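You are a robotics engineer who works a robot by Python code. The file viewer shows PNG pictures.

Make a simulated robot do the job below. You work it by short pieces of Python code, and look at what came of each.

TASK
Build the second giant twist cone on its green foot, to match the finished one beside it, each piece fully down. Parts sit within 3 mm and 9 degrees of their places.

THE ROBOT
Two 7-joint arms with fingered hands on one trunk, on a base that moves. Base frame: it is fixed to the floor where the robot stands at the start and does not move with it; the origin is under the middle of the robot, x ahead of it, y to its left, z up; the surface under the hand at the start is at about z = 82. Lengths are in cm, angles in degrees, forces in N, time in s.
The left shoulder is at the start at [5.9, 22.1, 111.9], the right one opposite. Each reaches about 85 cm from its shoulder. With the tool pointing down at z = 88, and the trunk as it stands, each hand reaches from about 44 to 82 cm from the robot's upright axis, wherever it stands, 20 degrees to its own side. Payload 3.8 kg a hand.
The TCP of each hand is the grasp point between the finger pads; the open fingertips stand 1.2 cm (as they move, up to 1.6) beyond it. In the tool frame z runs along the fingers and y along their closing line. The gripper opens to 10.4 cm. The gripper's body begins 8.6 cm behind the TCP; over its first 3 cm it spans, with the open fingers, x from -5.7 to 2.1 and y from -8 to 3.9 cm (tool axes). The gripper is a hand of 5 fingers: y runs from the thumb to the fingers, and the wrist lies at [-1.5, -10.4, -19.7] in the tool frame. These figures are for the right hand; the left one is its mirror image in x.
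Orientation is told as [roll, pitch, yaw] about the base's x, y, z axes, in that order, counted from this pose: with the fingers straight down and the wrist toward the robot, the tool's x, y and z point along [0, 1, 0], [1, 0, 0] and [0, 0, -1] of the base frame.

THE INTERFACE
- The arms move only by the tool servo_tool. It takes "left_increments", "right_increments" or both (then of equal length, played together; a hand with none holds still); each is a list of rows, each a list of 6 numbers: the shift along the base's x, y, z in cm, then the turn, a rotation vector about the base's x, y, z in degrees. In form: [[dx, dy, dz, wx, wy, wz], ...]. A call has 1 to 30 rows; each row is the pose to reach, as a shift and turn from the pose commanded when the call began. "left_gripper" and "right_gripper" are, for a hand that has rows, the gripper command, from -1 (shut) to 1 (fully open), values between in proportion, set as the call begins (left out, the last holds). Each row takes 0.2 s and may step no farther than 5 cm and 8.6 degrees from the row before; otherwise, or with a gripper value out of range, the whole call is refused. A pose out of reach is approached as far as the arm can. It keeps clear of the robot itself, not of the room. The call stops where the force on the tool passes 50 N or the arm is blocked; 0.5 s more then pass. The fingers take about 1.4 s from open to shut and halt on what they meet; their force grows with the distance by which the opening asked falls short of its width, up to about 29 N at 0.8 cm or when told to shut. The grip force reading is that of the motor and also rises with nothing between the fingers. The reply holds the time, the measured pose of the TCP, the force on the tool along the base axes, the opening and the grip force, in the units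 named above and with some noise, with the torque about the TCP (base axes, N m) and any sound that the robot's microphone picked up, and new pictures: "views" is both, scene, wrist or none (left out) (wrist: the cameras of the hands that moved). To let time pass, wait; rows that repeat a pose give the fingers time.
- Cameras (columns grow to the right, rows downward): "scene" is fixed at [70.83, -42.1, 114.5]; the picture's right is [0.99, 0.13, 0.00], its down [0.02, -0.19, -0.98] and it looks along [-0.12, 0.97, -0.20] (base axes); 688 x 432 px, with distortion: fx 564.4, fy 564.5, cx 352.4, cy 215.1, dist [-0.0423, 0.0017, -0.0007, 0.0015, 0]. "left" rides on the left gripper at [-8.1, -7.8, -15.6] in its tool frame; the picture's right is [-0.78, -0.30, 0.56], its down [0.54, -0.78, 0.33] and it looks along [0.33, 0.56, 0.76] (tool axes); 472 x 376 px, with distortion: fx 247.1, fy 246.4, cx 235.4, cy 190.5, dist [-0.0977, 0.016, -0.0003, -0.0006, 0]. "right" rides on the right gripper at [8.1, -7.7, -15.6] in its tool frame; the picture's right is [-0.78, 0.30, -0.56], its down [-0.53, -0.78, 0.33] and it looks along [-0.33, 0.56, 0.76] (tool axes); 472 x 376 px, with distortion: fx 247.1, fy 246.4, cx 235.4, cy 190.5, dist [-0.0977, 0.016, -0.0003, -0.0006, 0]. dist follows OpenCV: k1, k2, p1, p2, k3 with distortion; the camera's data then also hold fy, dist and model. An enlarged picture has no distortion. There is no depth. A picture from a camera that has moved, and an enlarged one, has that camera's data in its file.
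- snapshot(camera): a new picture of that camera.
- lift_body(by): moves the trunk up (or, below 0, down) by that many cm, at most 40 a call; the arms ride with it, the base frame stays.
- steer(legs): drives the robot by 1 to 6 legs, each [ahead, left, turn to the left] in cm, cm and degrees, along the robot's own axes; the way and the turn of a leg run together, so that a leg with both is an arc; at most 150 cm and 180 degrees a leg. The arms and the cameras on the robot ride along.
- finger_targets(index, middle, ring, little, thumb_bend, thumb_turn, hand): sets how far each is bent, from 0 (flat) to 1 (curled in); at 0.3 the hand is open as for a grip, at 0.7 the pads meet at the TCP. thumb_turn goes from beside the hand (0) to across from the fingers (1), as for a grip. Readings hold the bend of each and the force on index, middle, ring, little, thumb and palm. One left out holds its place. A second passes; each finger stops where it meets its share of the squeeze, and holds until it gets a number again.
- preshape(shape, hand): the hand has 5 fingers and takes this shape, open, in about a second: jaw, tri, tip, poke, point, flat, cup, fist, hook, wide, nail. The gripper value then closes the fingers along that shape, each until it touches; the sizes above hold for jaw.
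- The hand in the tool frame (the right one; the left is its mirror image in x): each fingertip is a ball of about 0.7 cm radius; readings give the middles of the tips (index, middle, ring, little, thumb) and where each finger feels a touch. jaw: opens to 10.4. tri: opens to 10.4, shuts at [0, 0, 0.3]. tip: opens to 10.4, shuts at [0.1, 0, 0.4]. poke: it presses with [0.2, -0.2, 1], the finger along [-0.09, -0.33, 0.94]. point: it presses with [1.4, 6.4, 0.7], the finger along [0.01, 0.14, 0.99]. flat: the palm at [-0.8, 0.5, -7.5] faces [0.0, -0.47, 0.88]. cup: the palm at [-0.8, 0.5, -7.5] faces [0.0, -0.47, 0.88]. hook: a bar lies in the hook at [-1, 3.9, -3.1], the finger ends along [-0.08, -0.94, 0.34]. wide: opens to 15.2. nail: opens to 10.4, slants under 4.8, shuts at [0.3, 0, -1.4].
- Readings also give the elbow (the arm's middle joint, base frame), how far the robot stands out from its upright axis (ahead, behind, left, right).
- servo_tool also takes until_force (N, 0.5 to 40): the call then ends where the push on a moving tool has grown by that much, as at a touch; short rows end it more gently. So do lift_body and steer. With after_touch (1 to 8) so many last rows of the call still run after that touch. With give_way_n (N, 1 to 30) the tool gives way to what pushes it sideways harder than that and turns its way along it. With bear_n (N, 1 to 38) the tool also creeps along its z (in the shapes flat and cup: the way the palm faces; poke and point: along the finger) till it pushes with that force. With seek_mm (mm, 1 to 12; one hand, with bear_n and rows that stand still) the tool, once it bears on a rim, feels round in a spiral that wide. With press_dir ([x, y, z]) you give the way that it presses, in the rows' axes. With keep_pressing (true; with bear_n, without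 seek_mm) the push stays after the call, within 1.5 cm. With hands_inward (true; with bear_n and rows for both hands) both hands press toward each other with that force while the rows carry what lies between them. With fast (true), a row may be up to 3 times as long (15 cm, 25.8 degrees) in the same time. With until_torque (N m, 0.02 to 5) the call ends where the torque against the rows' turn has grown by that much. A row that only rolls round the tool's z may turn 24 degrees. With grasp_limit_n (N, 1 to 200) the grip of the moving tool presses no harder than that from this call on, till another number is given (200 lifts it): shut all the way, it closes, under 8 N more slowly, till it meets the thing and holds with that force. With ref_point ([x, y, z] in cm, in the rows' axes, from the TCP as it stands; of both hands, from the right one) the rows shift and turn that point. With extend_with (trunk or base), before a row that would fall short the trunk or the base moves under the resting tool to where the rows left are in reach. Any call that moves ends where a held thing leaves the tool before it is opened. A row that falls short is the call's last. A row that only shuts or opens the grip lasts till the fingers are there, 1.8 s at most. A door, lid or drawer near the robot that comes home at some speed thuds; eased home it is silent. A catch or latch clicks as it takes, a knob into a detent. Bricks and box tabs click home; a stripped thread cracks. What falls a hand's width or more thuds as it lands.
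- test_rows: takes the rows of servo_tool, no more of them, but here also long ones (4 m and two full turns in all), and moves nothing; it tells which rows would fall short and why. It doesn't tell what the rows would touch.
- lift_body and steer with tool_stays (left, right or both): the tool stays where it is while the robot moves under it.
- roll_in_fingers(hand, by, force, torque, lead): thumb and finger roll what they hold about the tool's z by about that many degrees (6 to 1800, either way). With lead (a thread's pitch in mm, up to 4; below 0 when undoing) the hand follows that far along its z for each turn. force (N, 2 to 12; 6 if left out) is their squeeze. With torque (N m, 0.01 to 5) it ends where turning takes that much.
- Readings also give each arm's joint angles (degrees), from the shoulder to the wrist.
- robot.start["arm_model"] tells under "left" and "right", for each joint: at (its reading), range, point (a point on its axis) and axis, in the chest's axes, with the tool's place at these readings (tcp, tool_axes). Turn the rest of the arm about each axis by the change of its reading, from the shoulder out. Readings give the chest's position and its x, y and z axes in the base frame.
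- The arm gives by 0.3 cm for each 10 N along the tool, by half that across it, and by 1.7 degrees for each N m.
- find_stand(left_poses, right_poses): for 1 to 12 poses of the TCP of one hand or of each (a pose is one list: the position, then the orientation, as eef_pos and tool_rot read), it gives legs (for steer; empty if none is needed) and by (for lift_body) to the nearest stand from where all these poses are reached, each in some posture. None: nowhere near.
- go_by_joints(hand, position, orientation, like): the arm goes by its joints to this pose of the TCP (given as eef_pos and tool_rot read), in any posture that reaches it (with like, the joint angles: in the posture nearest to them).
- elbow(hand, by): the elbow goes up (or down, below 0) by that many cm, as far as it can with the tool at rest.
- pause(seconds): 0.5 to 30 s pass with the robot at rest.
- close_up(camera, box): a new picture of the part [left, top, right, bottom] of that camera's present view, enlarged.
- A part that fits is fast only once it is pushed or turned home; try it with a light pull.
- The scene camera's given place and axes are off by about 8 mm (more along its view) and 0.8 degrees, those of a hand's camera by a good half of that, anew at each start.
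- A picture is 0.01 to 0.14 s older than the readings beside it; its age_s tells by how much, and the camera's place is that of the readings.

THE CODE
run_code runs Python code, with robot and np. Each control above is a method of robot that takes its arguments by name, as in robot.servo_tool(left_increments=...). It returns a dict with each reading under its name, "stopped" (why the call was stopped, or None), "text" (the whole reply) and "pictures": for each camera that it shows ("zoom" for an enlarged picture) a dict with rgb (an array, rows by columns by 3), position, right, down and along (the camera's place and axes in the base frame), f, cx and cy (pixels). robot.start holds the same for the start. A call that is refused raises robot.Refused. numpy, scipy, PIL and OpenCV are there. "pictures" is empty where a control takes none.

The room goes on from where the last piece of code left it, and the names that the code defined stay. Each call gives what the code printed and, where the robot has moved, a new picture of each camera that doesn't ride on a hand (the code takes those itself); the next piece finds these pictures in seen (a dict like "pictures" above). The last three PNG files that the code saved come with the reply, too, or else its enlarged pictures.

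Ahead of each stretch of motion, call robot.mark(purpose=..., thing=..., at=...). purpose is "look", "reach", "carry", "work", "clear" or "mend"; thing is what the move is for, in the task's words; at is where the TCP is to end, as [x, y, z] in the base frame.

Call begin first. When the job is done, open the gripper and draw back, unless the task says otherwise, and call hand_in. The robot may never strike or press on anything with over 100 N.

Request:
begin()

```text
The code runs in /workdir/runs/start0.
time: 0.0
left_eef_pos: [37.19, 46.64, 107.45]
left_tool_rot: [0.1, -0.1, 0.0]
left_wrist_force: [0.2, -0.2, -0.3]
left_wrist_torque: [0.02, 0.0, 0.03]
left_opening: 10.38
left_gripper_force: 0.0
left_shape: jaw
left_bend: [0.3, 0.3, 0.3, 0.3, 0.3, 0.97]
left_finger forces: [0.0, 0.1, 0.0, 0.0, 0.0, 0.0]
left_fingertips: [[-0.59, 5.85, 0.31], [1.04, 5.87, 0.45], [2.83, 6.01, -0.01], [4.28, 5.65, -1.91], [0.03, -5.89, 0.13]]
left_joint angles: [7.3, 62.8, 52.7, 119.2, 76.1, -108.1, 7.0]
left_elbow: [7.19, 49.18, 100.72]
right_eef_pos: [49.82, 7.34, 110.27]
right_tool_rot: [0.0, 0.0, -0.1]
right_wrist_force: [0.7, -1.4, -0.1]
right_wrist_torque: [0.01, -0.01, 0.0]
right_opening: 10.35
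right_gripper_force: 0.0
right_shape: jaw
right_bend: [0.3, 0.3, 0.3, 0.3, 0.3, 0.97]
right_finger forces: [0.1, 0.1, 0.0, 0.0, 0.1, 0.0]
right_fingertips: [[0.57, 5.79, 0.34], [-1.11, 5.92, 0.41], [-2.85, 5.92, 0.02], [-4.34, 5.67, -1.95], [-0.06, -5.94, 0.19]]
right_joint angles: [108.1, 9.5, -68.6, 92.8, -118.7, 105.6, -106.2]
right_elbow: [34.87, -24.33, 117.36]
trunk travel left (down, up): [-20.0, 25.6]
robot x, y, heading: [-0.2, -0.34, 0.4]
stands out: [57.4, 31.7, 55.5, 30.8]
chest position: [1.91, -0.07, 112.61]
chest axes: [[0.9851, 0.0, -0.1721], [0.0, 1.0, -0.0001], [0.1721, 0.0001, 0.9851]]
at 0 s; pictures: scene
```

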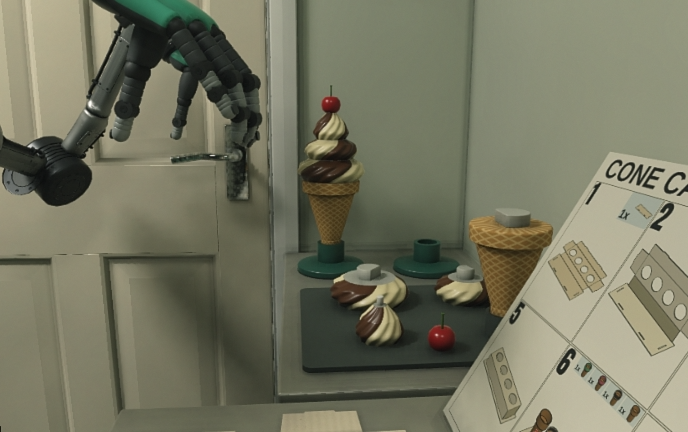

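```python
print(robot.start.keys())
for k,v in robot.start.items():
    if k not in ('pictures','text'): print(k, v)
from PIL import Image
def save(p,name):
    Image.fromarray(p['rgb']).save(name)
r=robot.close_up(camera='scene',box=[280,70,580,390])
z=r['pictures']['zoom']; print({k:v for k,v in z.items() if k!='rgb'}, z['rgb'].shape)
save(z,'z0.png')
r=robot.snapshot(camera='left'); save(r['pictures']['left'],'l0.png'); print({k:v for k,v in r['pictures']['left'].items() if k!='rgb'})
r=robot.snapshot(camera='right'); save(r['pictures']['right'],'r0.png'); print({k:v for k,v in r['pictures']['right'].items() if k!='rgb'})
```

```text
dict_keys(['stopped', 'text', 'time', 'left_eef_pos', 'left_tool_rot', 'left_wrist_force', 'left_wrist_torque', 'left_opening', 'left_gripper_force', 'left_shape', 'left_bend', 'left_finger forces', 'left_fingertips', 'left_joint angles', 'left_elbow', 'right_eef_pos', 'right_tool_rot', 'right_wrist_force', 'right_wrist_torque', 'right_opening', 'right_gripper_force', 'right_shape', 'right_bend', 'right_finger forces', 'right_fingertips', 'right_joint angles', 'right_elbow', 'trunk travel left (down, up)', 'robot x, y, heading', 'stands out', 'chest position', 'chest axes', 'pictures', 'arm_model'])
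stopped None
time 0.0
left_eef_pos [37.19, 46.64, 107.45]
left_tool_rot [0.1, -0.1, 0.0]
left_wrist_force [0.2, -0.2, -0.3]
left_wrist_torque [0.02, 0.0, 0.03]
left_opening 10.38
left_gripper_force 0.0
left_shape jaw
left_bend [0.3, 0.3, 0.3, 0.3, 0.3, 0.97]
left_finger forces [0.0, 0.1, 0.0, 0.0, 0.0, 0.0]
left_fingertips [[-0.59, 5.85, 0.31], [1.04, 5.87, 0.45], [2.83, 6.01, -0.01], [4.28, 5.65, -1.91], [0.03, -5.89, 0.13]]
left_joint angles [7.3, 62.8, 52.7, 119.2, 76.1, -108.1, 7.0]
left_elbow [7.19, 49.18, 100.72]
right_eef_pos [49.82, 7.34, 110.27]
right_tool_rot [0.0, 0.0, -0.1]
right_wrist_force [0.7, -1.4, -0.1]
right_wrist_torque [0.01, -0.01, 0.0]
right_opening 10.35
right_gripper_force 0.0
right_shape jaw
right_bend [0.3, 0.3, 0.3, 0.3, 0.3, 0.97]
right_finger forces [0.1, 0.1, 0.0, 0.0, 0.1, 0.0]
right_fingertips [[0.57, 5.79, 0.34], [-1.11, 5.92, 0.41], [-2.85, 5.92, 0.02], [-4.34, 5.67, -1.95], [-0.06, -5.94, 0.19]]
right_joint angles [108.1, 9.5, -68.6, 92.8, -118.7, 105.6, -106.2]
right_elbow [34.87, -24.33, 117.36]
trunk travel left (down, up) [-20.0, 25.6]
robot x, y, heading [-0.2, -0.34, 0.4]
stands out [57.4, 31.7, 55.5, 30.8]
chest position [1.91, -0.07, 112.61]
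chest axes [[0.9851, 0.0, -0.1721], [0.0, 1.0, -0.0001], [0.1721, 0.0001, 0.9851]]
arm_model {'left': {'at': [7.27, 62.85, 52.75, 119.16, 76.1, -108.09, 7.03], 'range': [[-66.0, 170.0], [-23.0, 147.0], [-147.0, 147.0], [2.0, 144.0], [-164.0, 164.0], [-115.0, 115.0], [-172.0, 172.0]], 'point': [[3.97, 15.19, 0.02], [3.97, 22.09, 0.03], [4.48, 29.89, -3.94], [7.17, 49.15, -10.88], [12.44, 50.75, -1.47], [21.75, 48.15, 18.63], [25.77, 48.15, 14.87]], 'axis': [[0.0, -1.0, -0.0001], [0.9919, 0.0, 0.1268], [-0.0579, -0.8899, 0.4525], [0.8579, -0.2761, -0.4333], [-0.4176, 0.1165, -0.9011], [-0.0844, -0.9924, -0.0892], [-0.7302, 0.0007, 0.6832]], 'slides': [False, False, False, False, False, False, False], 'tcp': [35.43, 46.64, 0.99], 'tool_axes': [[0.0008, 1.0, -0.0002], [0.9851, -0.0007, 0.172], [0.172, -0.0003, -0.9851]]}, 'right': {'at': [108.13, 9.54, -68.55, 92.78, -118.66, 105.6, -106.21], 'range': [[-66.0, 170.0], [-23.0, 147.0], [-147.0, 147.0], [2.0, 144.0], [-164.0, 164.0], [-115.0, 115.0], [-172.0, 172.0]], 'point': [[3.97, -15.22, 0.02], [3.97, -22.13, 0.02], [12.18, -23.58, 2.71], [31.43, -24.25, 10.15], [34.07, -14.9, 15.11], [33.79, 5.72, 23.59], [37.81, 5.72, 19.83]], 'axis': [[0.0, -1.0, -0.0001], [0.3113, 0.0001, -0.9503], [0.9372, -0.1657, 0.307], [-0.3473, -0.3607, 0.8656], [-0.0127, 0.9248, 0.3803], [-0.6562, 0.2792, -0.701], [0.7301, 0.0003, -0.6834]], 'slides': [False, False, False, False, False, False, False], 'tcp': [47.47, 7.23, 5.95], 'tool_axes': [[-0.0002, 1.0, 0.0002], [0.9851, 0.0001, 0.1718], [0.1718, 0.0003, -0.9851]]}}
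{'position': array([ 70.83, -42.1 , 114.5 ]), 'right': array([0.9921, 0.1256, 0.    ]), 'down': array([ 0.0246, -0.1945, -0.9806]), 'along': array([-0.1231,  0.9728, -0.1961]), 'f': 757.0, 'cx': 238.7, 'cy': 195.9, 'age_s': 0.036} (433, 688, 3)
{'position': array([ 29.31,  38.66, 123.  ]), 'right': array([-0.2969, -0.7761, -0.5562]), 'down': array([-0.7765,  0.5353, -0.3325]), 'along': array([ 0.5558,  0.3332, -0.7616]), 'f': 247.1, 'cx': 235.4, 'cy': 190.5, 'fy': 246.4, 'dist': array([-0.0977,  0.016 , -0.0003, -0.0006,  0.    ]), 'model': 'radial', 'age_s': 0.019}
{'position': array([ 42.05,  15.38, 125.77]), 'right': array([ 0.2967, -0.7759,  0.5567]), 'down': array([-0.7768, -0.5352, -0.3319]), 'along': array([ 0.5555, -0.334 , -0.7615]), 'f': 247.1, 'cx': 235.4, 'cy': 190.5, 'fy': 246.4, 'dist': array([-0.0977,  0.016 , -0.0003, -0.0006,  0.    ]), 'model': 'radial', 'age_s': 0.046}
at 0 s; pictures: z0.png, l0.png, r0.png
```

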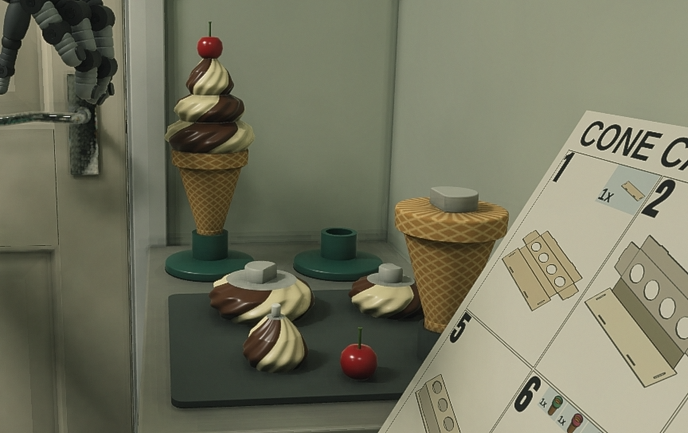

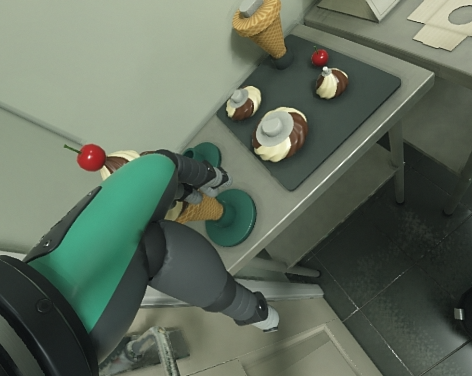

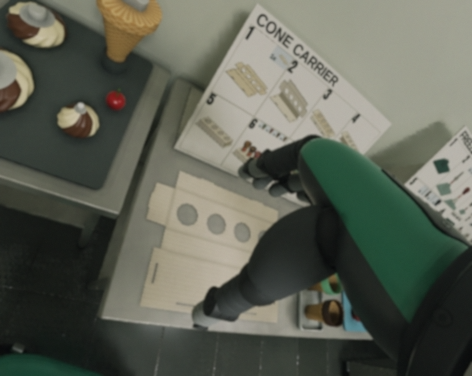

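```python
Z={}
def cu(cam,box,name):
    r=robot.close_up(camera=cam,box=box); z=r['pictures']['zoom']; Z[name]=z; save(z,name+'.png'); 
    print(name,{k:(np.round(v,3).tolist() if not isinstance(v,str) else v) for k,v in z.items() if k!='rgb'}, z['rgb'].shape)
    return z
cu('scene',[270,80,400,200],'s_model_top')
cu('scene',[320,255,490,362],'s_parts')
cu('scene',[440,195,600,330],'s_cone')
```

```text
s_model_top {'position': [70.83, -42.1, 114.5], 'right': [0.992, 0.126, 0.0], 'down': [0.025, -0.194, -0.981], 'along': [-0.123, 0.973, -0.196], 'f': 2029.5, 'cx': 407.0, 'cy': 487.3, 'age_s': 0.036} (433, 688, 3)
s_parts {'position': [70.83, -42.1, 114.5], 'right': [0.992, 0.126, 0.0], 'down': [0.025, -0.194, -0.981], 'along': [-0.123, 0.973, -0.196], 'f': 2267.9, 'cx': 131.7, 'cy': -160.5, 'age_s': 0.036} (433, 688, 3)
s_cone {'position': [70.83, -42.1, 114.5], 'right': [0.992, 0.126, 0.0], 'down': [0.025, -0.194, -0.981], 'along': [-0.123, 0.973, -0.196], 'f': 1795.8, 'cx': -192.6, 'cy': 63.9, 'age_s': 0.036} (433, 688, 3)
at 0 s; pictures: s_model_top.png, s_parts.png, s_cone.png
```

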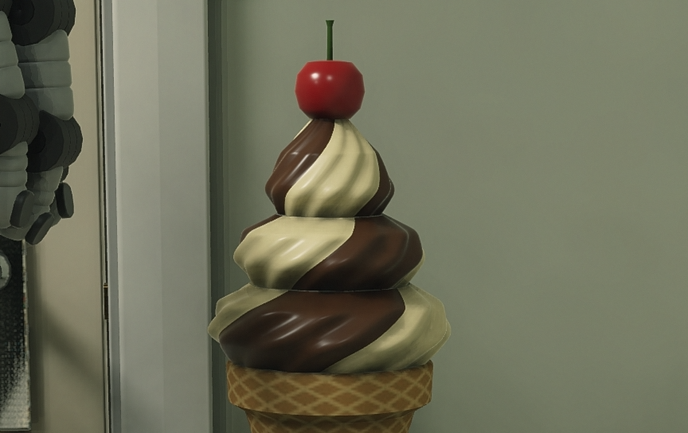

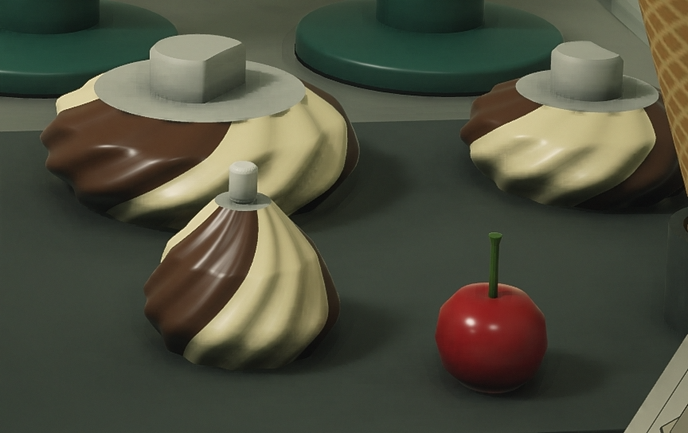

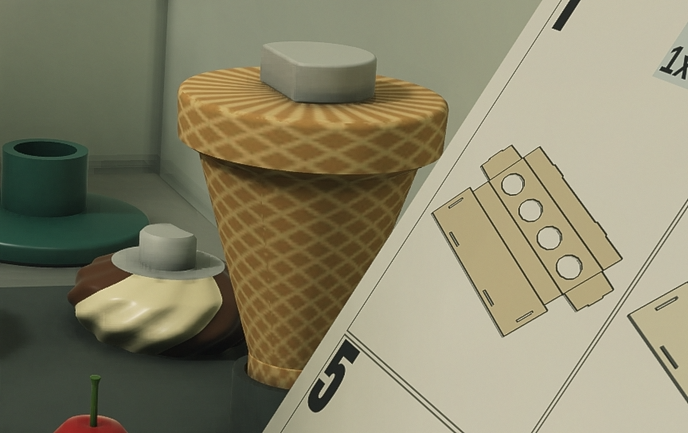

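```python
cu('left',[210,70,330,170],'l_parts')
cu('left',[215,0,365,110],'l_cone')
cu('left',[55,120,275,260],'l_model')
```

```text
l_parts {'position': [29.31, 38.66, 123.0], 'right': [-0.297, -0.776, -0.556], 'down': [-0.776, 0.535, -0.332], 'along': [0.556, 0.333, -0.762], 'f': 885.8, 'cx': 106.2, 'cy': 450.1, 'age_s': 0.019} (376, 472, 3)
l_cone {'position': [29.31, 38.66, 123.0], 'right': [-0.297, -0.776, -0.556], 'down': [-0.776, 0.535, -0.332], 'along': [0.556, 0.333, -0.762], 'f': 714.1, 'cx': 62.2, 'cy': 607.5, 'age_s': 0.019} (376, 472, 3)
l_model {'position': [29.31, 38.66, 123.0], 'right': [-0.297, -0.776, -0.556], 'down': [-0.776, 0.535, -0.332], 'along': [0.556, 0.333, -0.762], 'f': 503.2, 'cx': 390.3, 'cy': 189.0, 'age_s': 0.019} (376, 472, 3)
at 0 s; pictures: l_parts.png, l_cone.png, l_model.png
```

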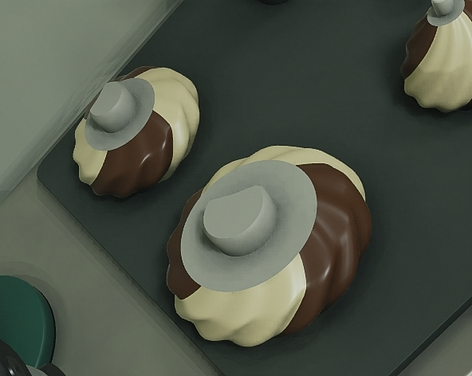

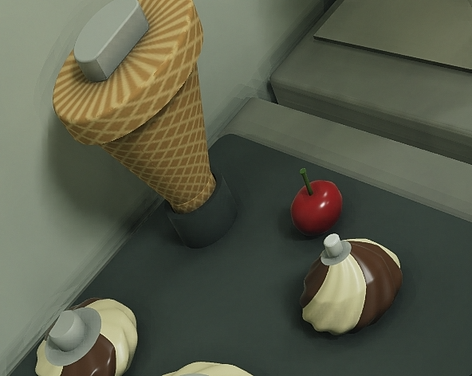

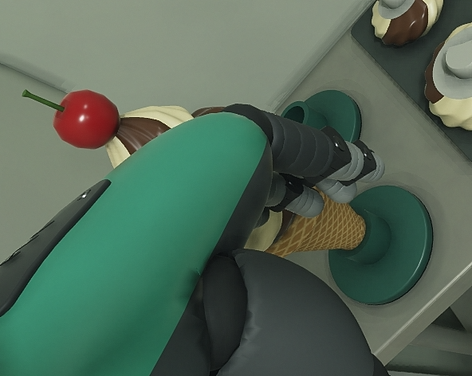

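```python
import cv2
def ray(p,u,v):
    if 'dist' in p and p['dist'] is not None:
        K=np.array([[p['f'],0,p['cx']],[0,p.get('fy',p['f']),p['cy']],[0,0,1]])
        x,y=cv2.undistortPoints(np.array([[[u,v]]],float),K,np.array(p['dist'],float))[0,0]
    else:
        x=(u-p['cx'])/p['f']; y=(v-p['cy'])/p['f']
    d=np.array(p['along'])+x*np.array(p['right'])+y*np.array(p['down'])
    return np.array(p['position'],float), d/np.linalg.norm(d)
def tri(*rs):
    A=np.zeros((3,3));b=np.zeros(3)
    for o,d in rs:
        M=np.eye(3)-np.outer(d,d);A+=M;b+=M@o
    x=np.linalg.solve(A,b)
    return x,[float(np.linalg.norm(np.cross(x-o,d))) for o,d in rs]
def onz(p,u,v,z):
    o,d=ray(p,u,v); return o+d*(z-o[2])/d[2]
def proj(p,X):
    X=np.atleast_2d(X)-np.array(p['position'])
    x=X@np.array(p['right'])/(X@np.array(p['along'])); y=X@np.array(p['down'])/(X@np.array(p['along']))
    if 'dist' in p and p['dist'] is not None:
        k1,k2,p1,p2,k3=p['dist']; r2=x*x+y*y; f=1+k1*r2+k2*r2*r2+k3*r2**3
        x,y=x*f+2*p1*x*y+p2*(r2+2*x*x), y*f+p1*(r2+2*y*y)+2*p2*x*y
    return np.stack([p['f']*x+p['cx'],p.get('fy',p['f'])*y+p['cy']],1)
np.set_printoptions(precision=2,suppress=True)
for n,a,b in [('big',('s_parts',197,43),('l_parts',237,212)),('mid',('s_parts',586,48),('l_parts',108,100)),
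  ('top',('s_parts',243,164),('l_cone',332,240)),('stem',('s_parts',495,236),('l_cone',303,171)),('cherry',('s_parts',491,336),('l_cone',316,207)),('cone',('s_cone',318,51),('l_cone',107,30)),
  ('mstem',('s_model_top',330,21),('l_model',25,93)),('mcherry',('s_model_top',330,89),('l_model',87,119))]:
    print(n,tri(ray(Z[a[0]],*a[1:]),ray(Z[b[0]],*b[1:])))
cu('scene',[285,160,480,290],'s_feet')
cu('right',[0,0,170,140],'r_parts')
```

```text
big (array([62.35, 42.19, 89.14]), [0.5168065741503456, 0.5168065741503217])
mid (array([77.47, 45.43, 88.44]), [0.578958145105978, 0.5789581451059963])
top (array([65.33, 28.75, 89.21]), [0.3078131545184469, 0.307813154518449])
stem (array([73.52, 26.63, 87.92]), [0.29277908844560935, 0.2927790884456155])
cherry (array([73.56, 26.61, 84.64]), [0.19029929241757806, 0.19029929241759655])
cone (array([82.18, 32.05, 99.91]), [0.7743850645425194, 0.7743850645425175])
mstem (array([ 53.8 ,  59.56, 116.35]), [1.1321760073861356, 1.1321760073861802])
mcherry (array([ 53.72,  59.44, 113.15]), [1.0593137054591195, 1.0593137054591109])
s_feet {'position': [70.83, -42.1, 114.5], 'right': [0.992, 0.126, 0.0], 'down': [0.025, -0.194, -0.981], 'along': [-0.123, 0.973, -0.196], 'f': 1876.7, 'cx': 243.7, 'cy': 183.3, 'age_s': 0.036} (433, 688, 3)
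r_parts {'position': [42.05, 15.38, 125.77], 'right': [0.297, -0.776, 0.557], 'down': [-0.777, -0.535, -0.332], 'along': [0.556, -0.334, -0.762], 'f': 553.8, 'cx': 612.5, 'cy': 491.0, 'age_s': 0.046} (376, 472, 3)
at 0 s; pictures: s_feet.png, r_parts.png
```

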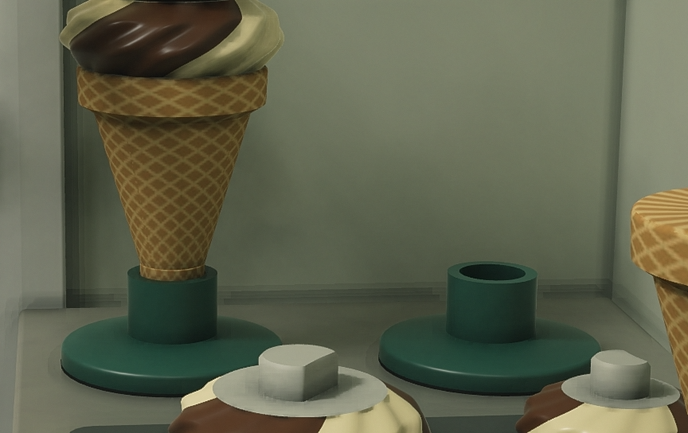

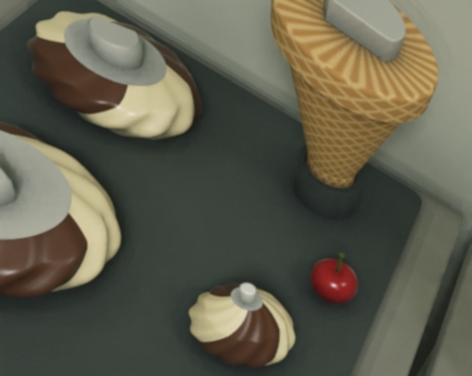

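```python
def topview(p,z,x0,x1,y0,y1,s=20):
    # image: up = +x, left = +y
    xs=np.arange(x1,x0,-1/s); ys=np.arange(y1,y0,-1/s)
    X,Y=np.meshgrid(xs,ys,indexing='ij')
    P=np.stack([X.ravel(),Y.ravel(),np.full(X.size,z)],1)
    uv=proj(p,P).reshape(X.shape+(2,)).astype(np.float32)
    front=((P-np.array(p['position']))@np.array(p['along'])).reshape(X.shape)>0
    im=cv2.remap(p['rgb'],uv[...,0],uv[...,1],cv2.INTER_CUBIC); im[~front]=0
    return im
def grid(im,x0,x1,y0,y1,s,step=5):
    im=im.copy()
    for x in np.arange(np.ceil(x0/step)*step,x1,step):
        r=int((x1-x)*s); cv2.line(im,(0,r),(im.shape[1],r),(255,255,0),1); cv2.putText(im,'%g'%x,(2,r-2),0,0.4,(255,255,0),1)
    for y in np.arange(np.ceil(y0/step)*step,y1,step):
        c=int((y1-y)*s); cv2.line(im,(c,0),(c,im.shape[0]),(255,255,0),1); cv2.putText(im,'%g'%y,(c+2,12),0,0.4,(255,255,0),1)
    return im
L0=robot.snapshot(camera='left')['pictures']['left']; R0=robot.snapshot(camera='right')['pictures']['right']; S0=robot.snapshot(camera='scene')['pictures']['scene']
a=(30,100,-10,90)
Image.fromarray(grid(topview(L0,82,*a,s=10),*a,10,10)).save('tl.png')
Image.fromarray(grid(topview(R0,82,*a,s=10),*a,10,10)).save('tr.png')
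Image.fromarray(grid(topview(S0,82,*a,s=10),*a,10,10)).save('ts.png')
```

```text
at 0 s; pictures: tl.png, tr.png, ts.png
```

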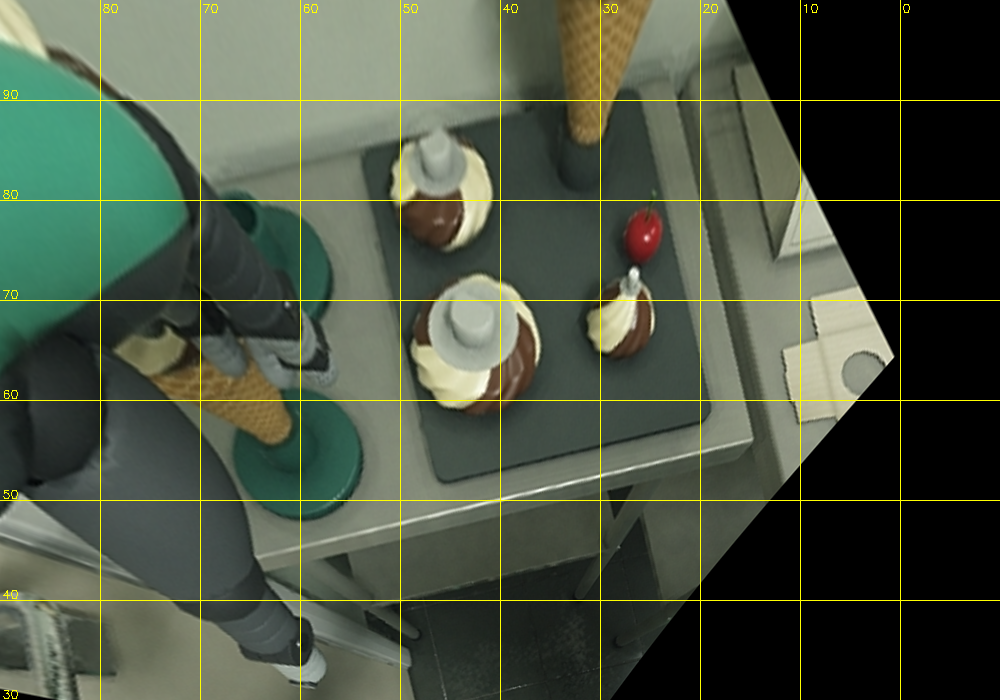

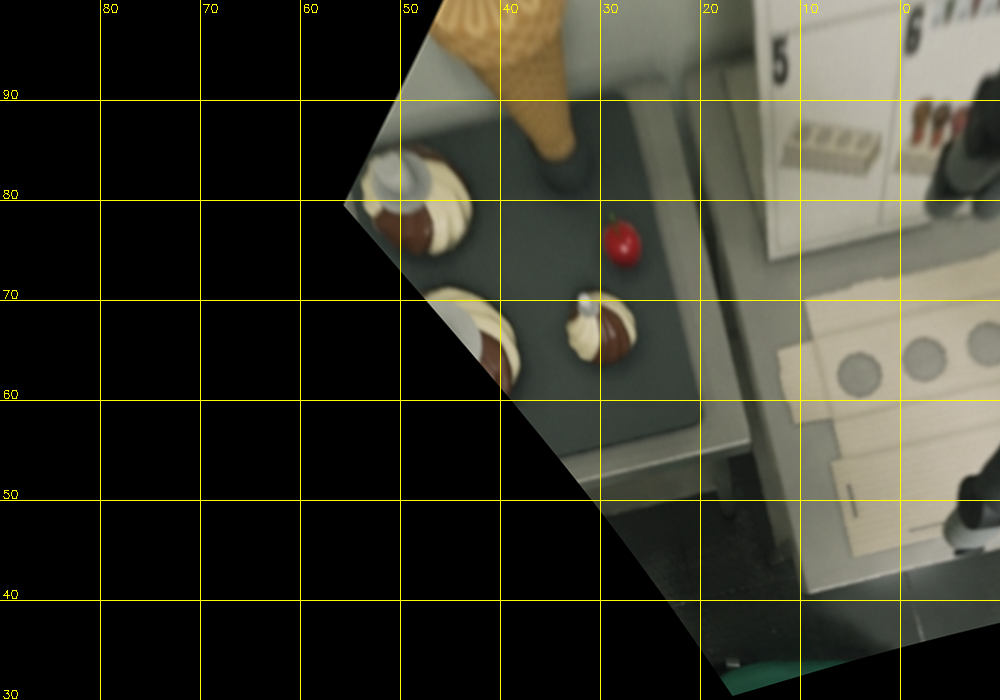

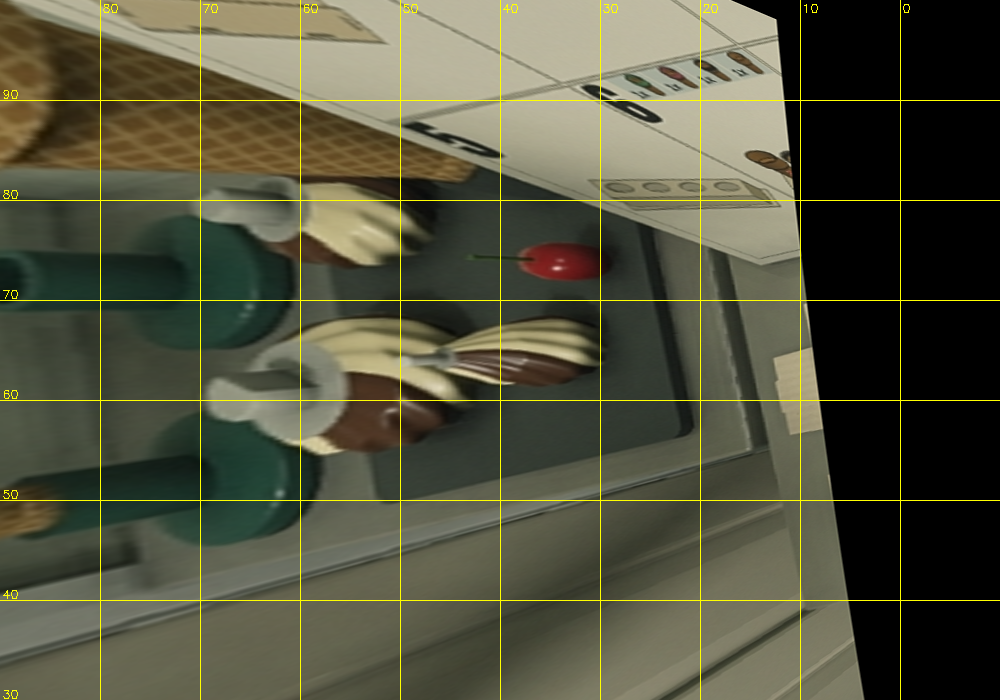

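```python
def zoom_at(cam,P,X,rad,name=None):
    uv=proj(P,X)[0]; d=np.linalg.norm(np.array(X)-P['position']); h=rad/d*P['f']
    H,W=P['rgb'].shape[:2]
    w=h*W/H
    box=[max(0,uv[0]-w),max(0,uv[1]-h),min(W,uv[0]+w),min(H,uv[1]+h)]
    z=robot.close_up(camera=cam,box=[int(round(b)) for b in box])['pictures']['zoom']
    if name: Z[name]=z
    return z
est={'cone':(82.2,32.0,99.9),'big':(62.35,42.2,89.1),'mid':(77.5,45.4,88.4),'top':(65.3,28.75,89.2)}
rows=[]
for cam,P in (('left',L0),('right',R0),('scene',S0)):
    row=[]
    for n,X in est.items():
        try:
            z=zoom_at(cam,P,X,5,cam[0]+'0_'+n)
            row.append(topview(z,X[2],X[0]-4,X[0]+4,X[1]-4,X[1]+4,s=35))
        except Exception as e:
            print(cam,n,e); row.append(np.zeros((280,280,3),np.uint8))
    rows.append(np.hstack([r[:280,:280] for r in row]))
Image.fromarray(np.vstack(rows)).save('pegs.png')
```

```text
at 0 s; pictures: pegs.png
```

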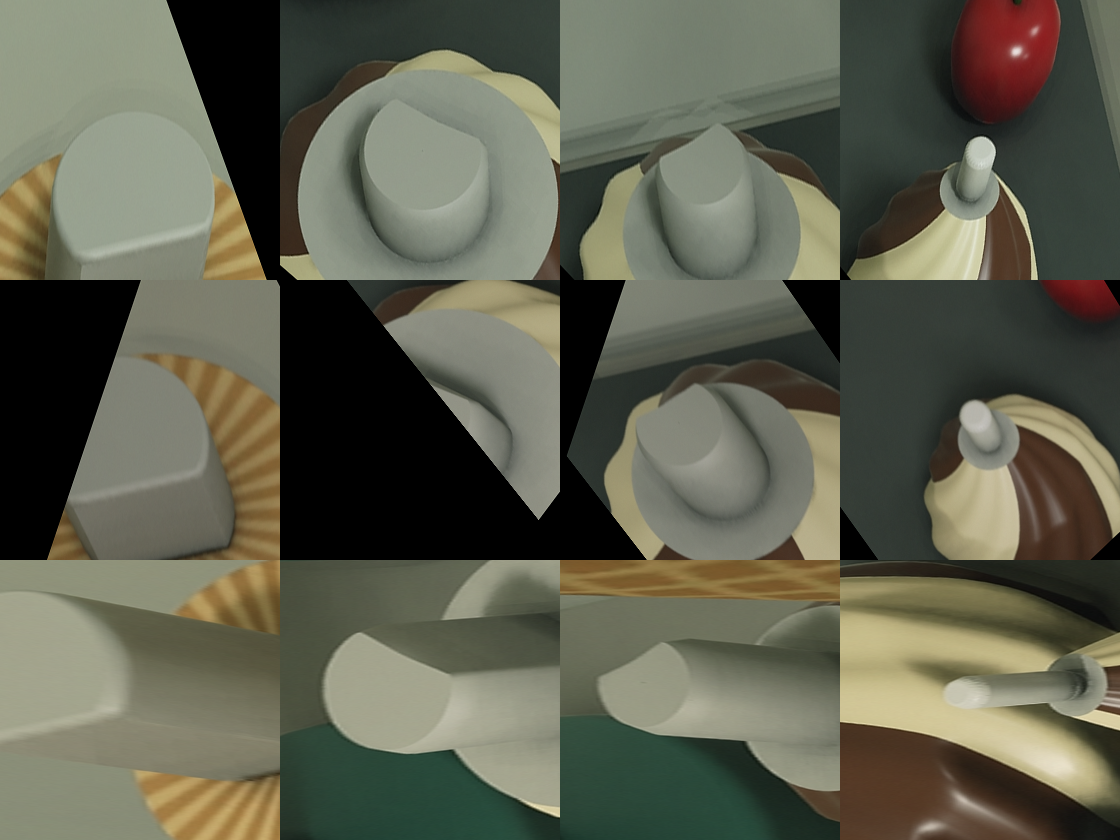

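```python
cu('scene',[273,112,388,184],'s_m1')
cu('scene',[312,252,427,324],'s_big')
cu('scene',[405,245,520,317],'s_mid')
```

```text
s_m1 {'position': [70.83, -42.1, 114.5], 'right': [0.992, 0.126, 0.0], 'down': [0.025, -0.194, -0.981], 'along': [-0.123, 0.973, -0.196], 'f': 3368.7, 'cx': 475.2, 'cy': 617.5, 'age_s': 0.036} (433, 688, 3)
s_big {'position': [70.83, -42.1, 114.5], 'right': [0.992, 0.126, 0.0], 'down': [0.025, -0.194, -0.981], 'along': [-0.123, 0.973, -0.196], 'f': 3371.2, 'cx': 241.7, 'cy': -219.6, 'age_s': 0.036} (433, 688, 3)
s_mid {'position': [70.83, -42.1, 114.5], 'right': [0.992, 0.126, 0.0], 'down': [0.025, -0.194, -0.981], 'along': [-0.123, 0.973, -0.196], 'f': 3358.9, 'cx': -313.4, 'cy': -177.1, 'age_s': 0.036} (433, 688, 3)
at 0 s; pictures: s_m1.png, s_big.png, s_mid.png
```

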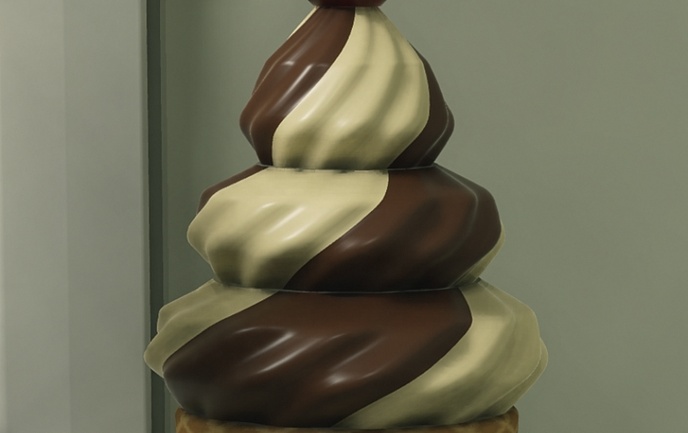

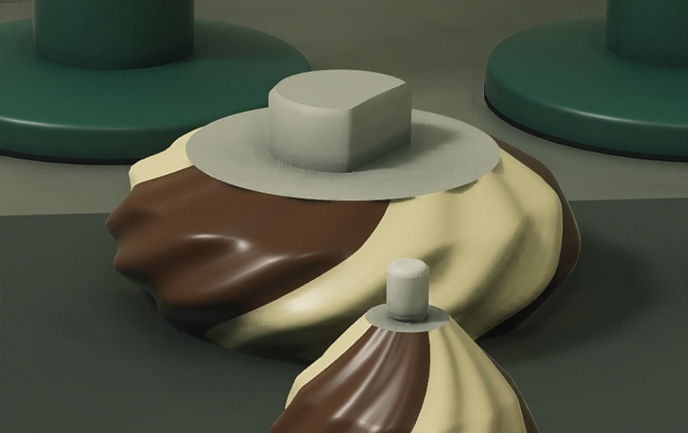

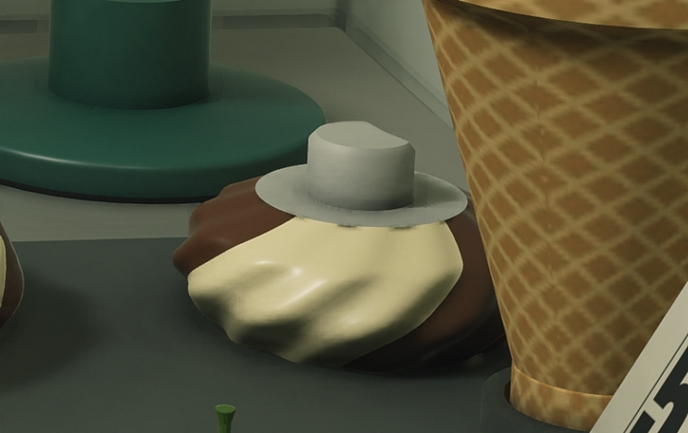

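```python
cu('scene',[348,286,463,358],'s_top')
cu('scene',[370,222,485,294],'s_foot')
cu('scene',[275,215,390,287],'s_mfoot')
```

```text
s_top {'position': [70.83, -42.1, 114.5], 'right': [0.992, 0.126, 0.0], 'down': [0.025, -0.194, -0.981], 'along': [-0.123, 0.973, -0.196], 'f': 3363.8, 'cx': 26.4, 'cy': -422.5, 'age_s': 0.036} (433, 688, 3)
s_foot {'position': [70.83, -42.1, 114.5], 'right': [0.992, 0.126, 0.0], 'down': [0.025, -0.194, -0.981], 'along': [-0.123, 0.973, -0.196], 'f': 3368.7, 'cx': -105.2, 'cy': -40.2, 'age_s': 0.036} (433, 688, 3)
s_mfoot {'position': [70.83, -42.1, 114.5], 'right': [0.992, 0.126, 0.0], 'down': [0.025, -0.194, -0.981], 'along': [-0.123, 0.973, -0.196], 'f': 3368.7, 'cx': 463.3, 'cy': 1.6, 'age_s': 0.036} (433, 688, 3)
at 0 s; pictures: s_top.png, s_foot.png, s_mfoot.png
```

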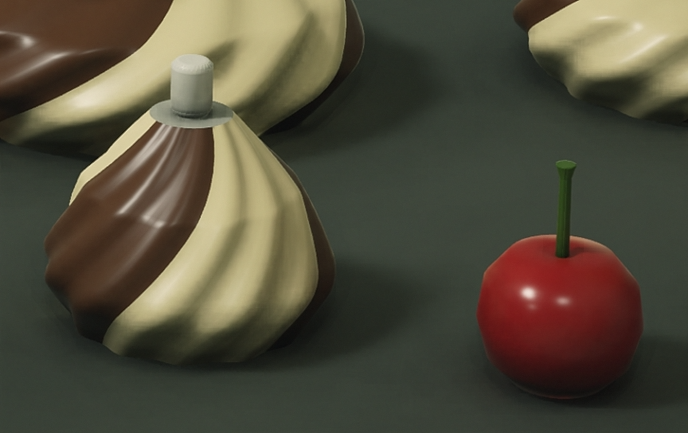

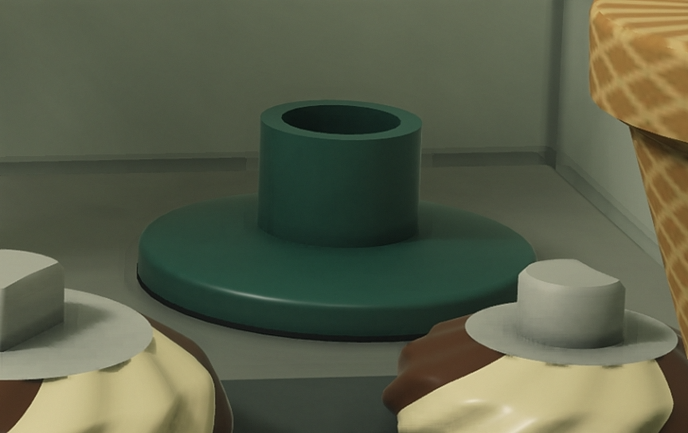

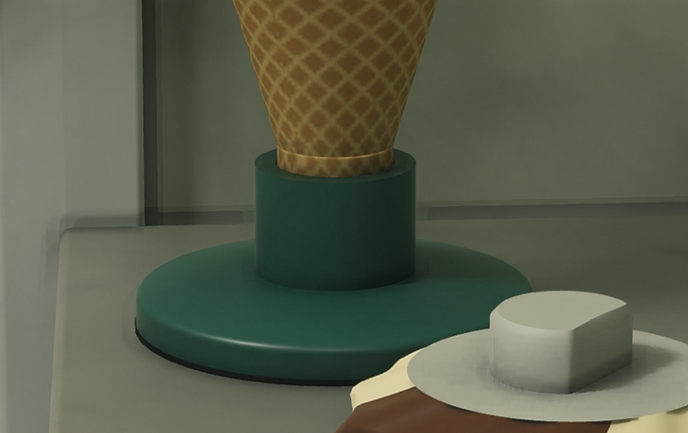

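```python
def z6(cam,P,X,name,k=6):
    uv=proj(P,X)[0]; H,W=P['rgb'].shape[:2]; w=W/k/2; h=H/k/2
    u=min(max(uv[0],w),W-w); v=min(max(uv[1],h),H-h)
    z=robot.close_up(camera=cam,box=[int(round(b)) for b in (u-w,v-h,u+w,v+h)])['pictures']['zoom']
    Z[name]=z; return z
def mosaic(names,fn,cols=2):
    ims=[Z[n]['rgb'].copy() if isinstance(n,str) else n for n in names]
    h=max(i.shape[0] for i in ims); w=max(i.shape[1] for i in ims)
    rows=(len(ims)+cols-1)//cols
    M=np.zeros((h*rows,w*cols,3),np.uint8)
    for k,i in enumerate(ims):
        M[(k//cols)*h:(k//cols)*h+i.shape[0],(k%cols)*w:(k%cols)*w+i.shape[1]]=i
    Image.fromarray(M).save(fn)
z6('left',L0,(62.35,42.2,86),'L0big'); z6('left',L0,(77.5,45.4,86),'L0mid'); z6('left',L0,(69,27.5,86),'L0top'); z6('left',L0,(82,32,96),'L0cone')
z6('left',L0,(54,60,84),'L0mfoot'); z6('left',L0,(72,63.5,85),'L0foot'); z6('left',L0,(53.7,59.5,112),'L0mch'); z6('left',L0,(82,32,87),'L0hold')
mosaic(['L0big','L0mid','L0top','L0cone'],'m1.png'); mosaic(['L0mfoot','L0foot','L0mch','L0hold'],'m2.png')
z6('scene',S0,(82,32,96),'S0cone'); z6('scene',S0,(53.7,59.5,93),'S0mcone');z6('scene',S0,(82,32,90),'S0cone2'); z6('scene',S0,(53.7,59.5,112),'S0mch')
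mosaic(['S0cone','S0mcone','S0cone2','S0mch'],'m3.png')
```

```text
at 0 s; pictures: m1.png, m2.png, m3.png
```

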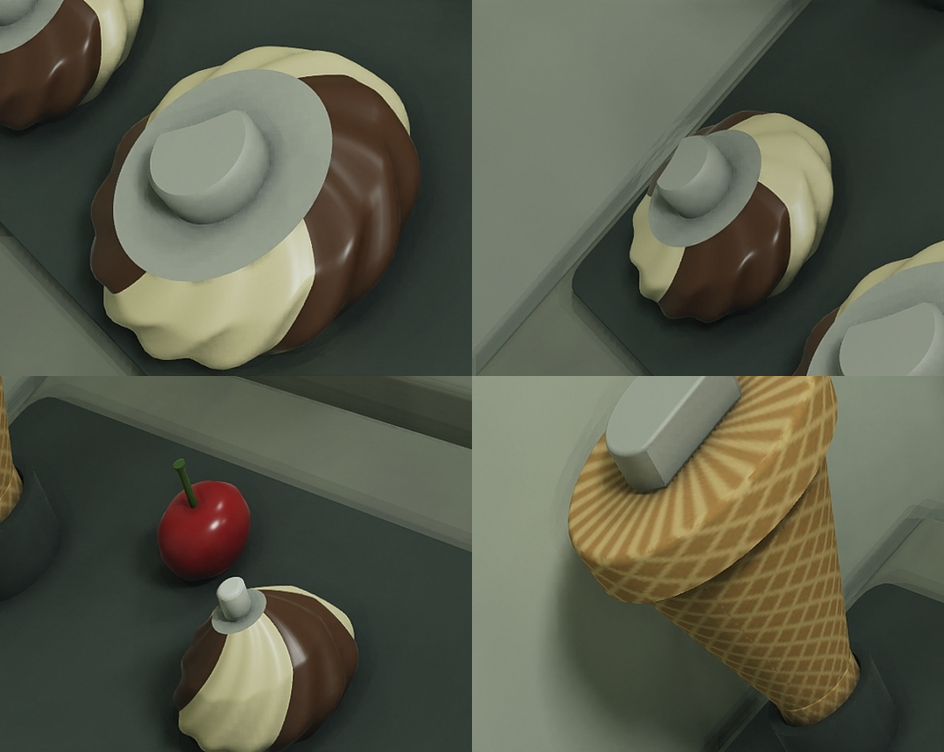

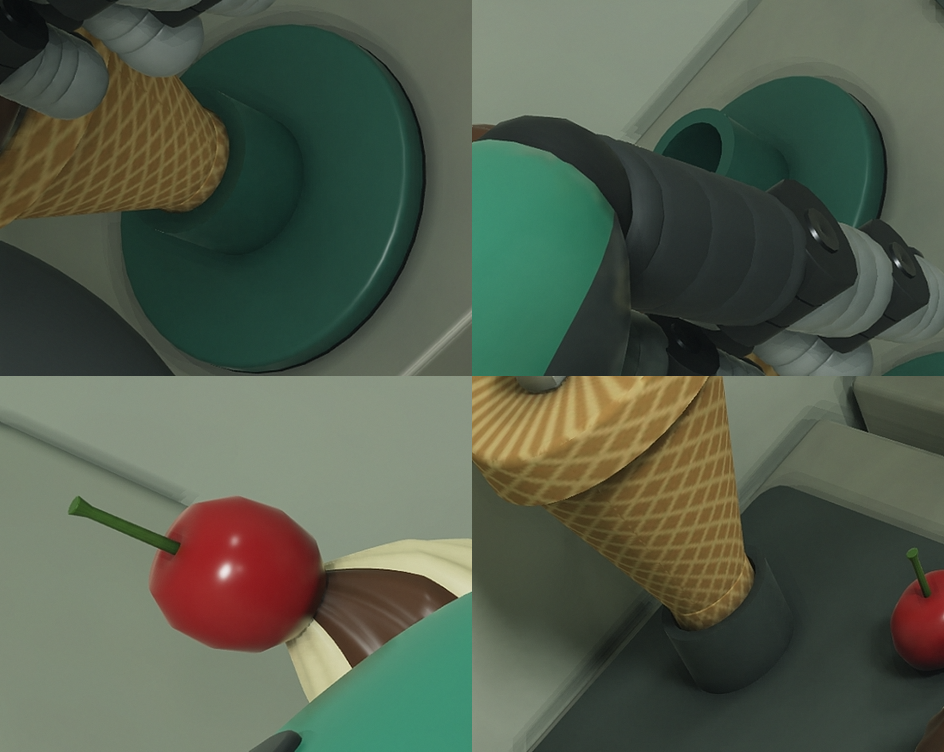

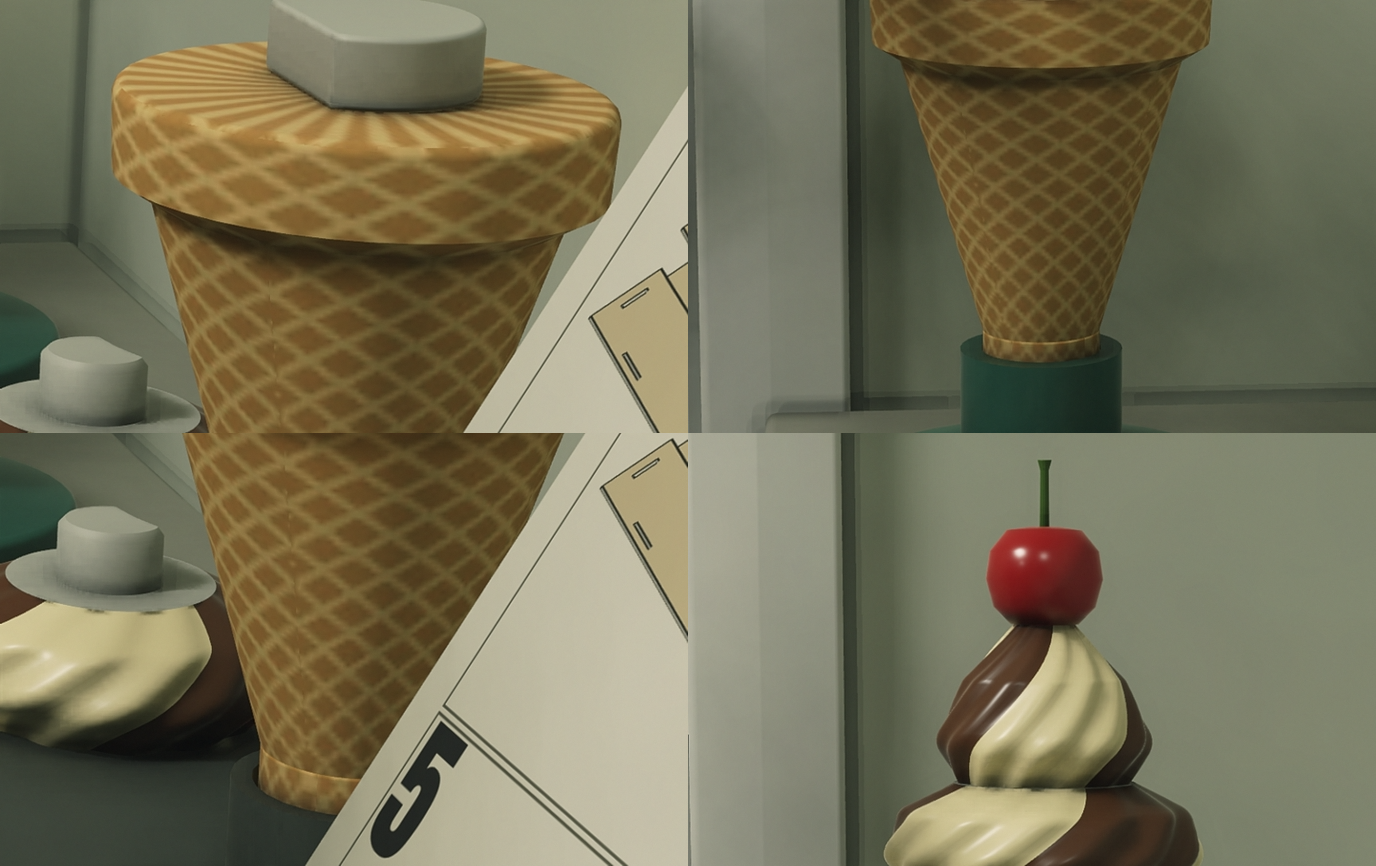

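```python
from scipy.spatial.transform import Rotation as Rot
from scipy.optimize import least_squares
AM=robot.start['arm_model']
R_DOWN=np.array([[0,1,0],[1,0,0],[0,0,-1]],float).T   # columns: tool axes
def rpy2R(rpy): return Rot.from_euler('xyz',rpy,degrees=True).as_matrix()@R_DOWN
def R2rpy(R): return Rot.from_matrix(R@R_DOWN.T).as_euler('xyz',degrees=True)
def rodr(a,t):
    K=np.array([[0,-a[2],a[1]],[a[2],0,-a[0]],[-a[1],a[0],0]]); return np.eye(3)+np.sin(t)*K+(1-np.cos(t))*K@K
def fk(q,hand='left',pts=False):
    m=AM[hand]; R=np.eye(3); t=np.zeros(3); P=[]
    for i in range(7):
        a=np.array(m['axis'][i]); a=a/np.linalg.norm(a); p=np.array(m['point'][i])
        P.append(R@p+t)
        Ri=rodr(a,np.radians(q[i]-m['at'][i])); t=t+R@(p-Ri@p); R=R@Ri
    x=R@np.array(m['tcp'])+t; Rt=R@np.array(m['tool_axes']).T
    return (x,Rt,np.array(P)) if pts else (x,Rt)
CH0=np.array(robot.start['chest position']); CA0=np.array(robot.start['chest axes']).T
x,Rt,P=fk(AM['left']['at'],pts=True); print(CH0+CA0@x, R2rpy(CA0@Rt)); print(CH0+P@CA0.T)
print(proj(S0,[[37.19,46.64,107.45],[49.82,7.34,110.27],[31.3,46.6,107.3],[43,46.6,107],[43.9,7.3,110.1],[55.6,7.9,110]]))
cu('scene',[150,100,300,220],'s_handle'); cu('left',[70,290,200,376],'l_handle')
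Image.fromarray(cv2.resize(L0['rgb'],None,fx=2,fy=2,interpolation=cv2.INTER_CUBIC)).save('L0x2.png')
```

```text
[ 36.98  46.57 107.48] [-0.02  0.01 -0.04]
[[  5.82  15.12 111.94]
 [  5.83  22.02 111.95]
 [  5.65  29.82 107.95]
 [  7.1   49.08 100.65]
 [ 13.91  50.68 109.02]
 [ 26.54  48.08 127.21]
 [ 29.86  48.08 122.82]]
[[216.37 146.65]
 [192.88 149.78]
 [182.19 147.33]
 [250.74 149.72]
 [132.68 151.18]
 [255.68 152.76]]
s_handle {'position': [70.83, -42.1, 114.5], 'right': [0.992, 0.126, 0.0], 'down': [0.025, -0.194, -0.981], 'along': [-0.123, 0.973, -0.196], 'f': 2022.5, 'cx': 803.8, 'cy': 415.3, 'age_s': 0.036} (433, 688, 3)
l_handle {'position': [29.31, 38.66, 123.0], 'right': [-0.297, -0.776, -0.556], 'down': [-0.776, 0.535, -0.332], 'along': [0.556, 0.333, -0.762], 'f': 794.7, 'cx': 587.8, 'cy': -306.5, 'age_s': 0.019} (376, 472, 3)
at 0 s; pictures: s_handle.png, l_handle.png, L0x2.png
```

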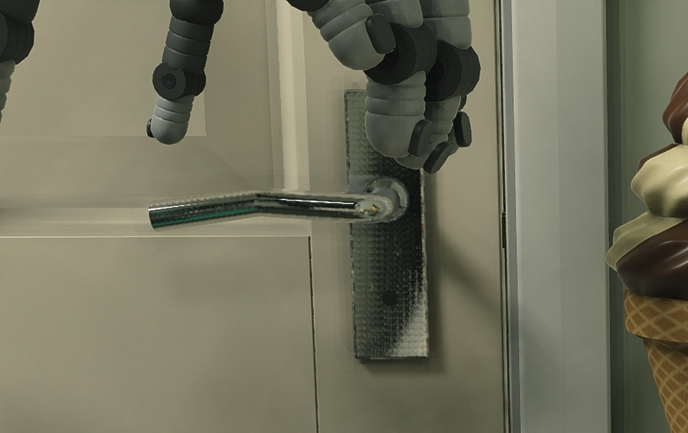

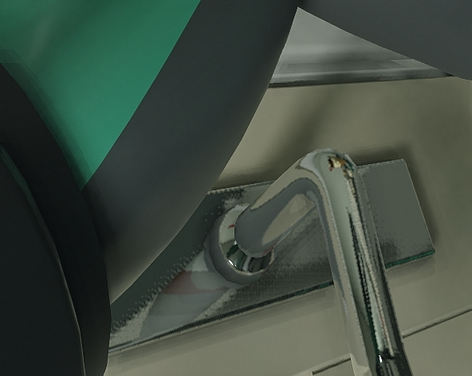

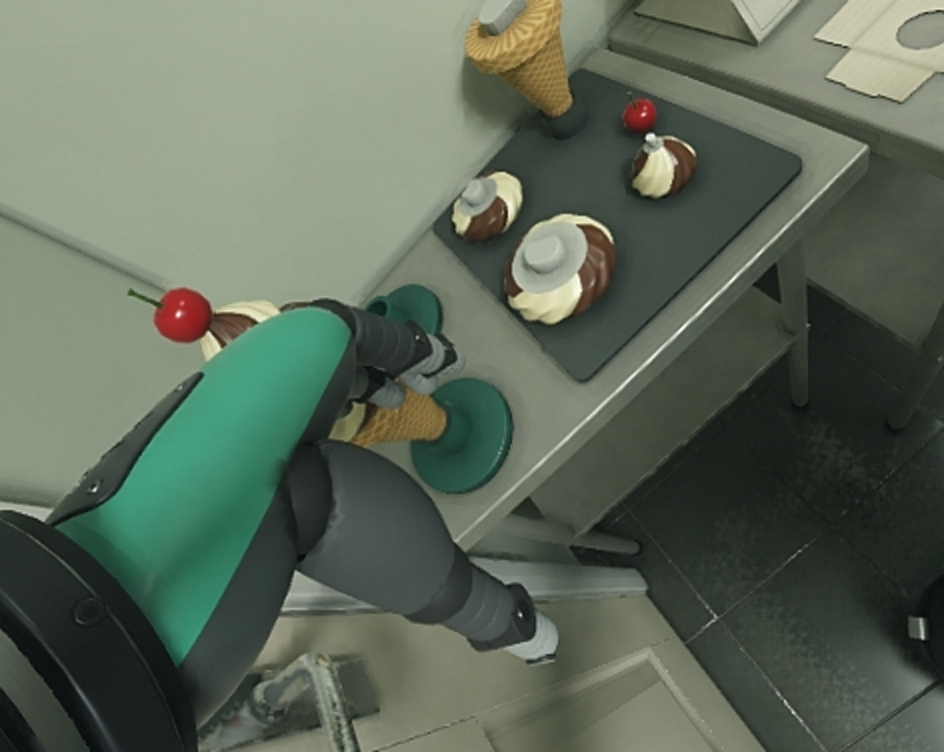

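```python
cu('scene',[85,95,200,167],'s_rthumb'); cu('scene',[175,85,290,157],'s_rfing')
z6('right',R0,(65.3,28.75,87),'R0top'); z6('right',R0,(77.5,45.4,86),'R0mid'); z6('right',R0,(73.5,26.6,85),'R0ch'); z6('right',R0,(82,32,98),'R0cone')
mosaic(['s_rthumb','s_rfing'],'m1.png',1); mosaic(['R0top','R0mid','R0ch','R0cone'],'m2.png')
z6('left',L0,(56,15.5,82),'L0tc'); z6('right',R0,(56,15.5,82),'R0tc'); z6('left',L0,(74,13,82),'L0post'); z6('right',R0,(74,13,82),'R0post')
mosaic(['L0tc','R0tc','L0post','R0post'],'m3.png')
```

```text
s_rthumb {'position': [70.83, -42.1, 114.5], 'right': [0.992, 0.126, 0.0], 'down': [0.025, -0.194, -0.981], 'along': [-0.123, 0.973, -0.196], 'f': 3289.7, 'cx': 1580.1, 'cy': 711.5, 'age_s': 0.036} (433, 688, 3)
s_rfing {'position': [70.83, -42.1, 114.5], 'right': [0.992, 0.126, 0.0], 'down': [0.025, -0.194, -0.981], 'along': [-0.123, 0.973, -0.196], 'f': 3337.2, 'cx': 1057.1, 'cy': 775.6, 'age_s': 0.036} (433, 688, 3)
at 0 s; pictures: m1.png, m2.png, m3.png
```

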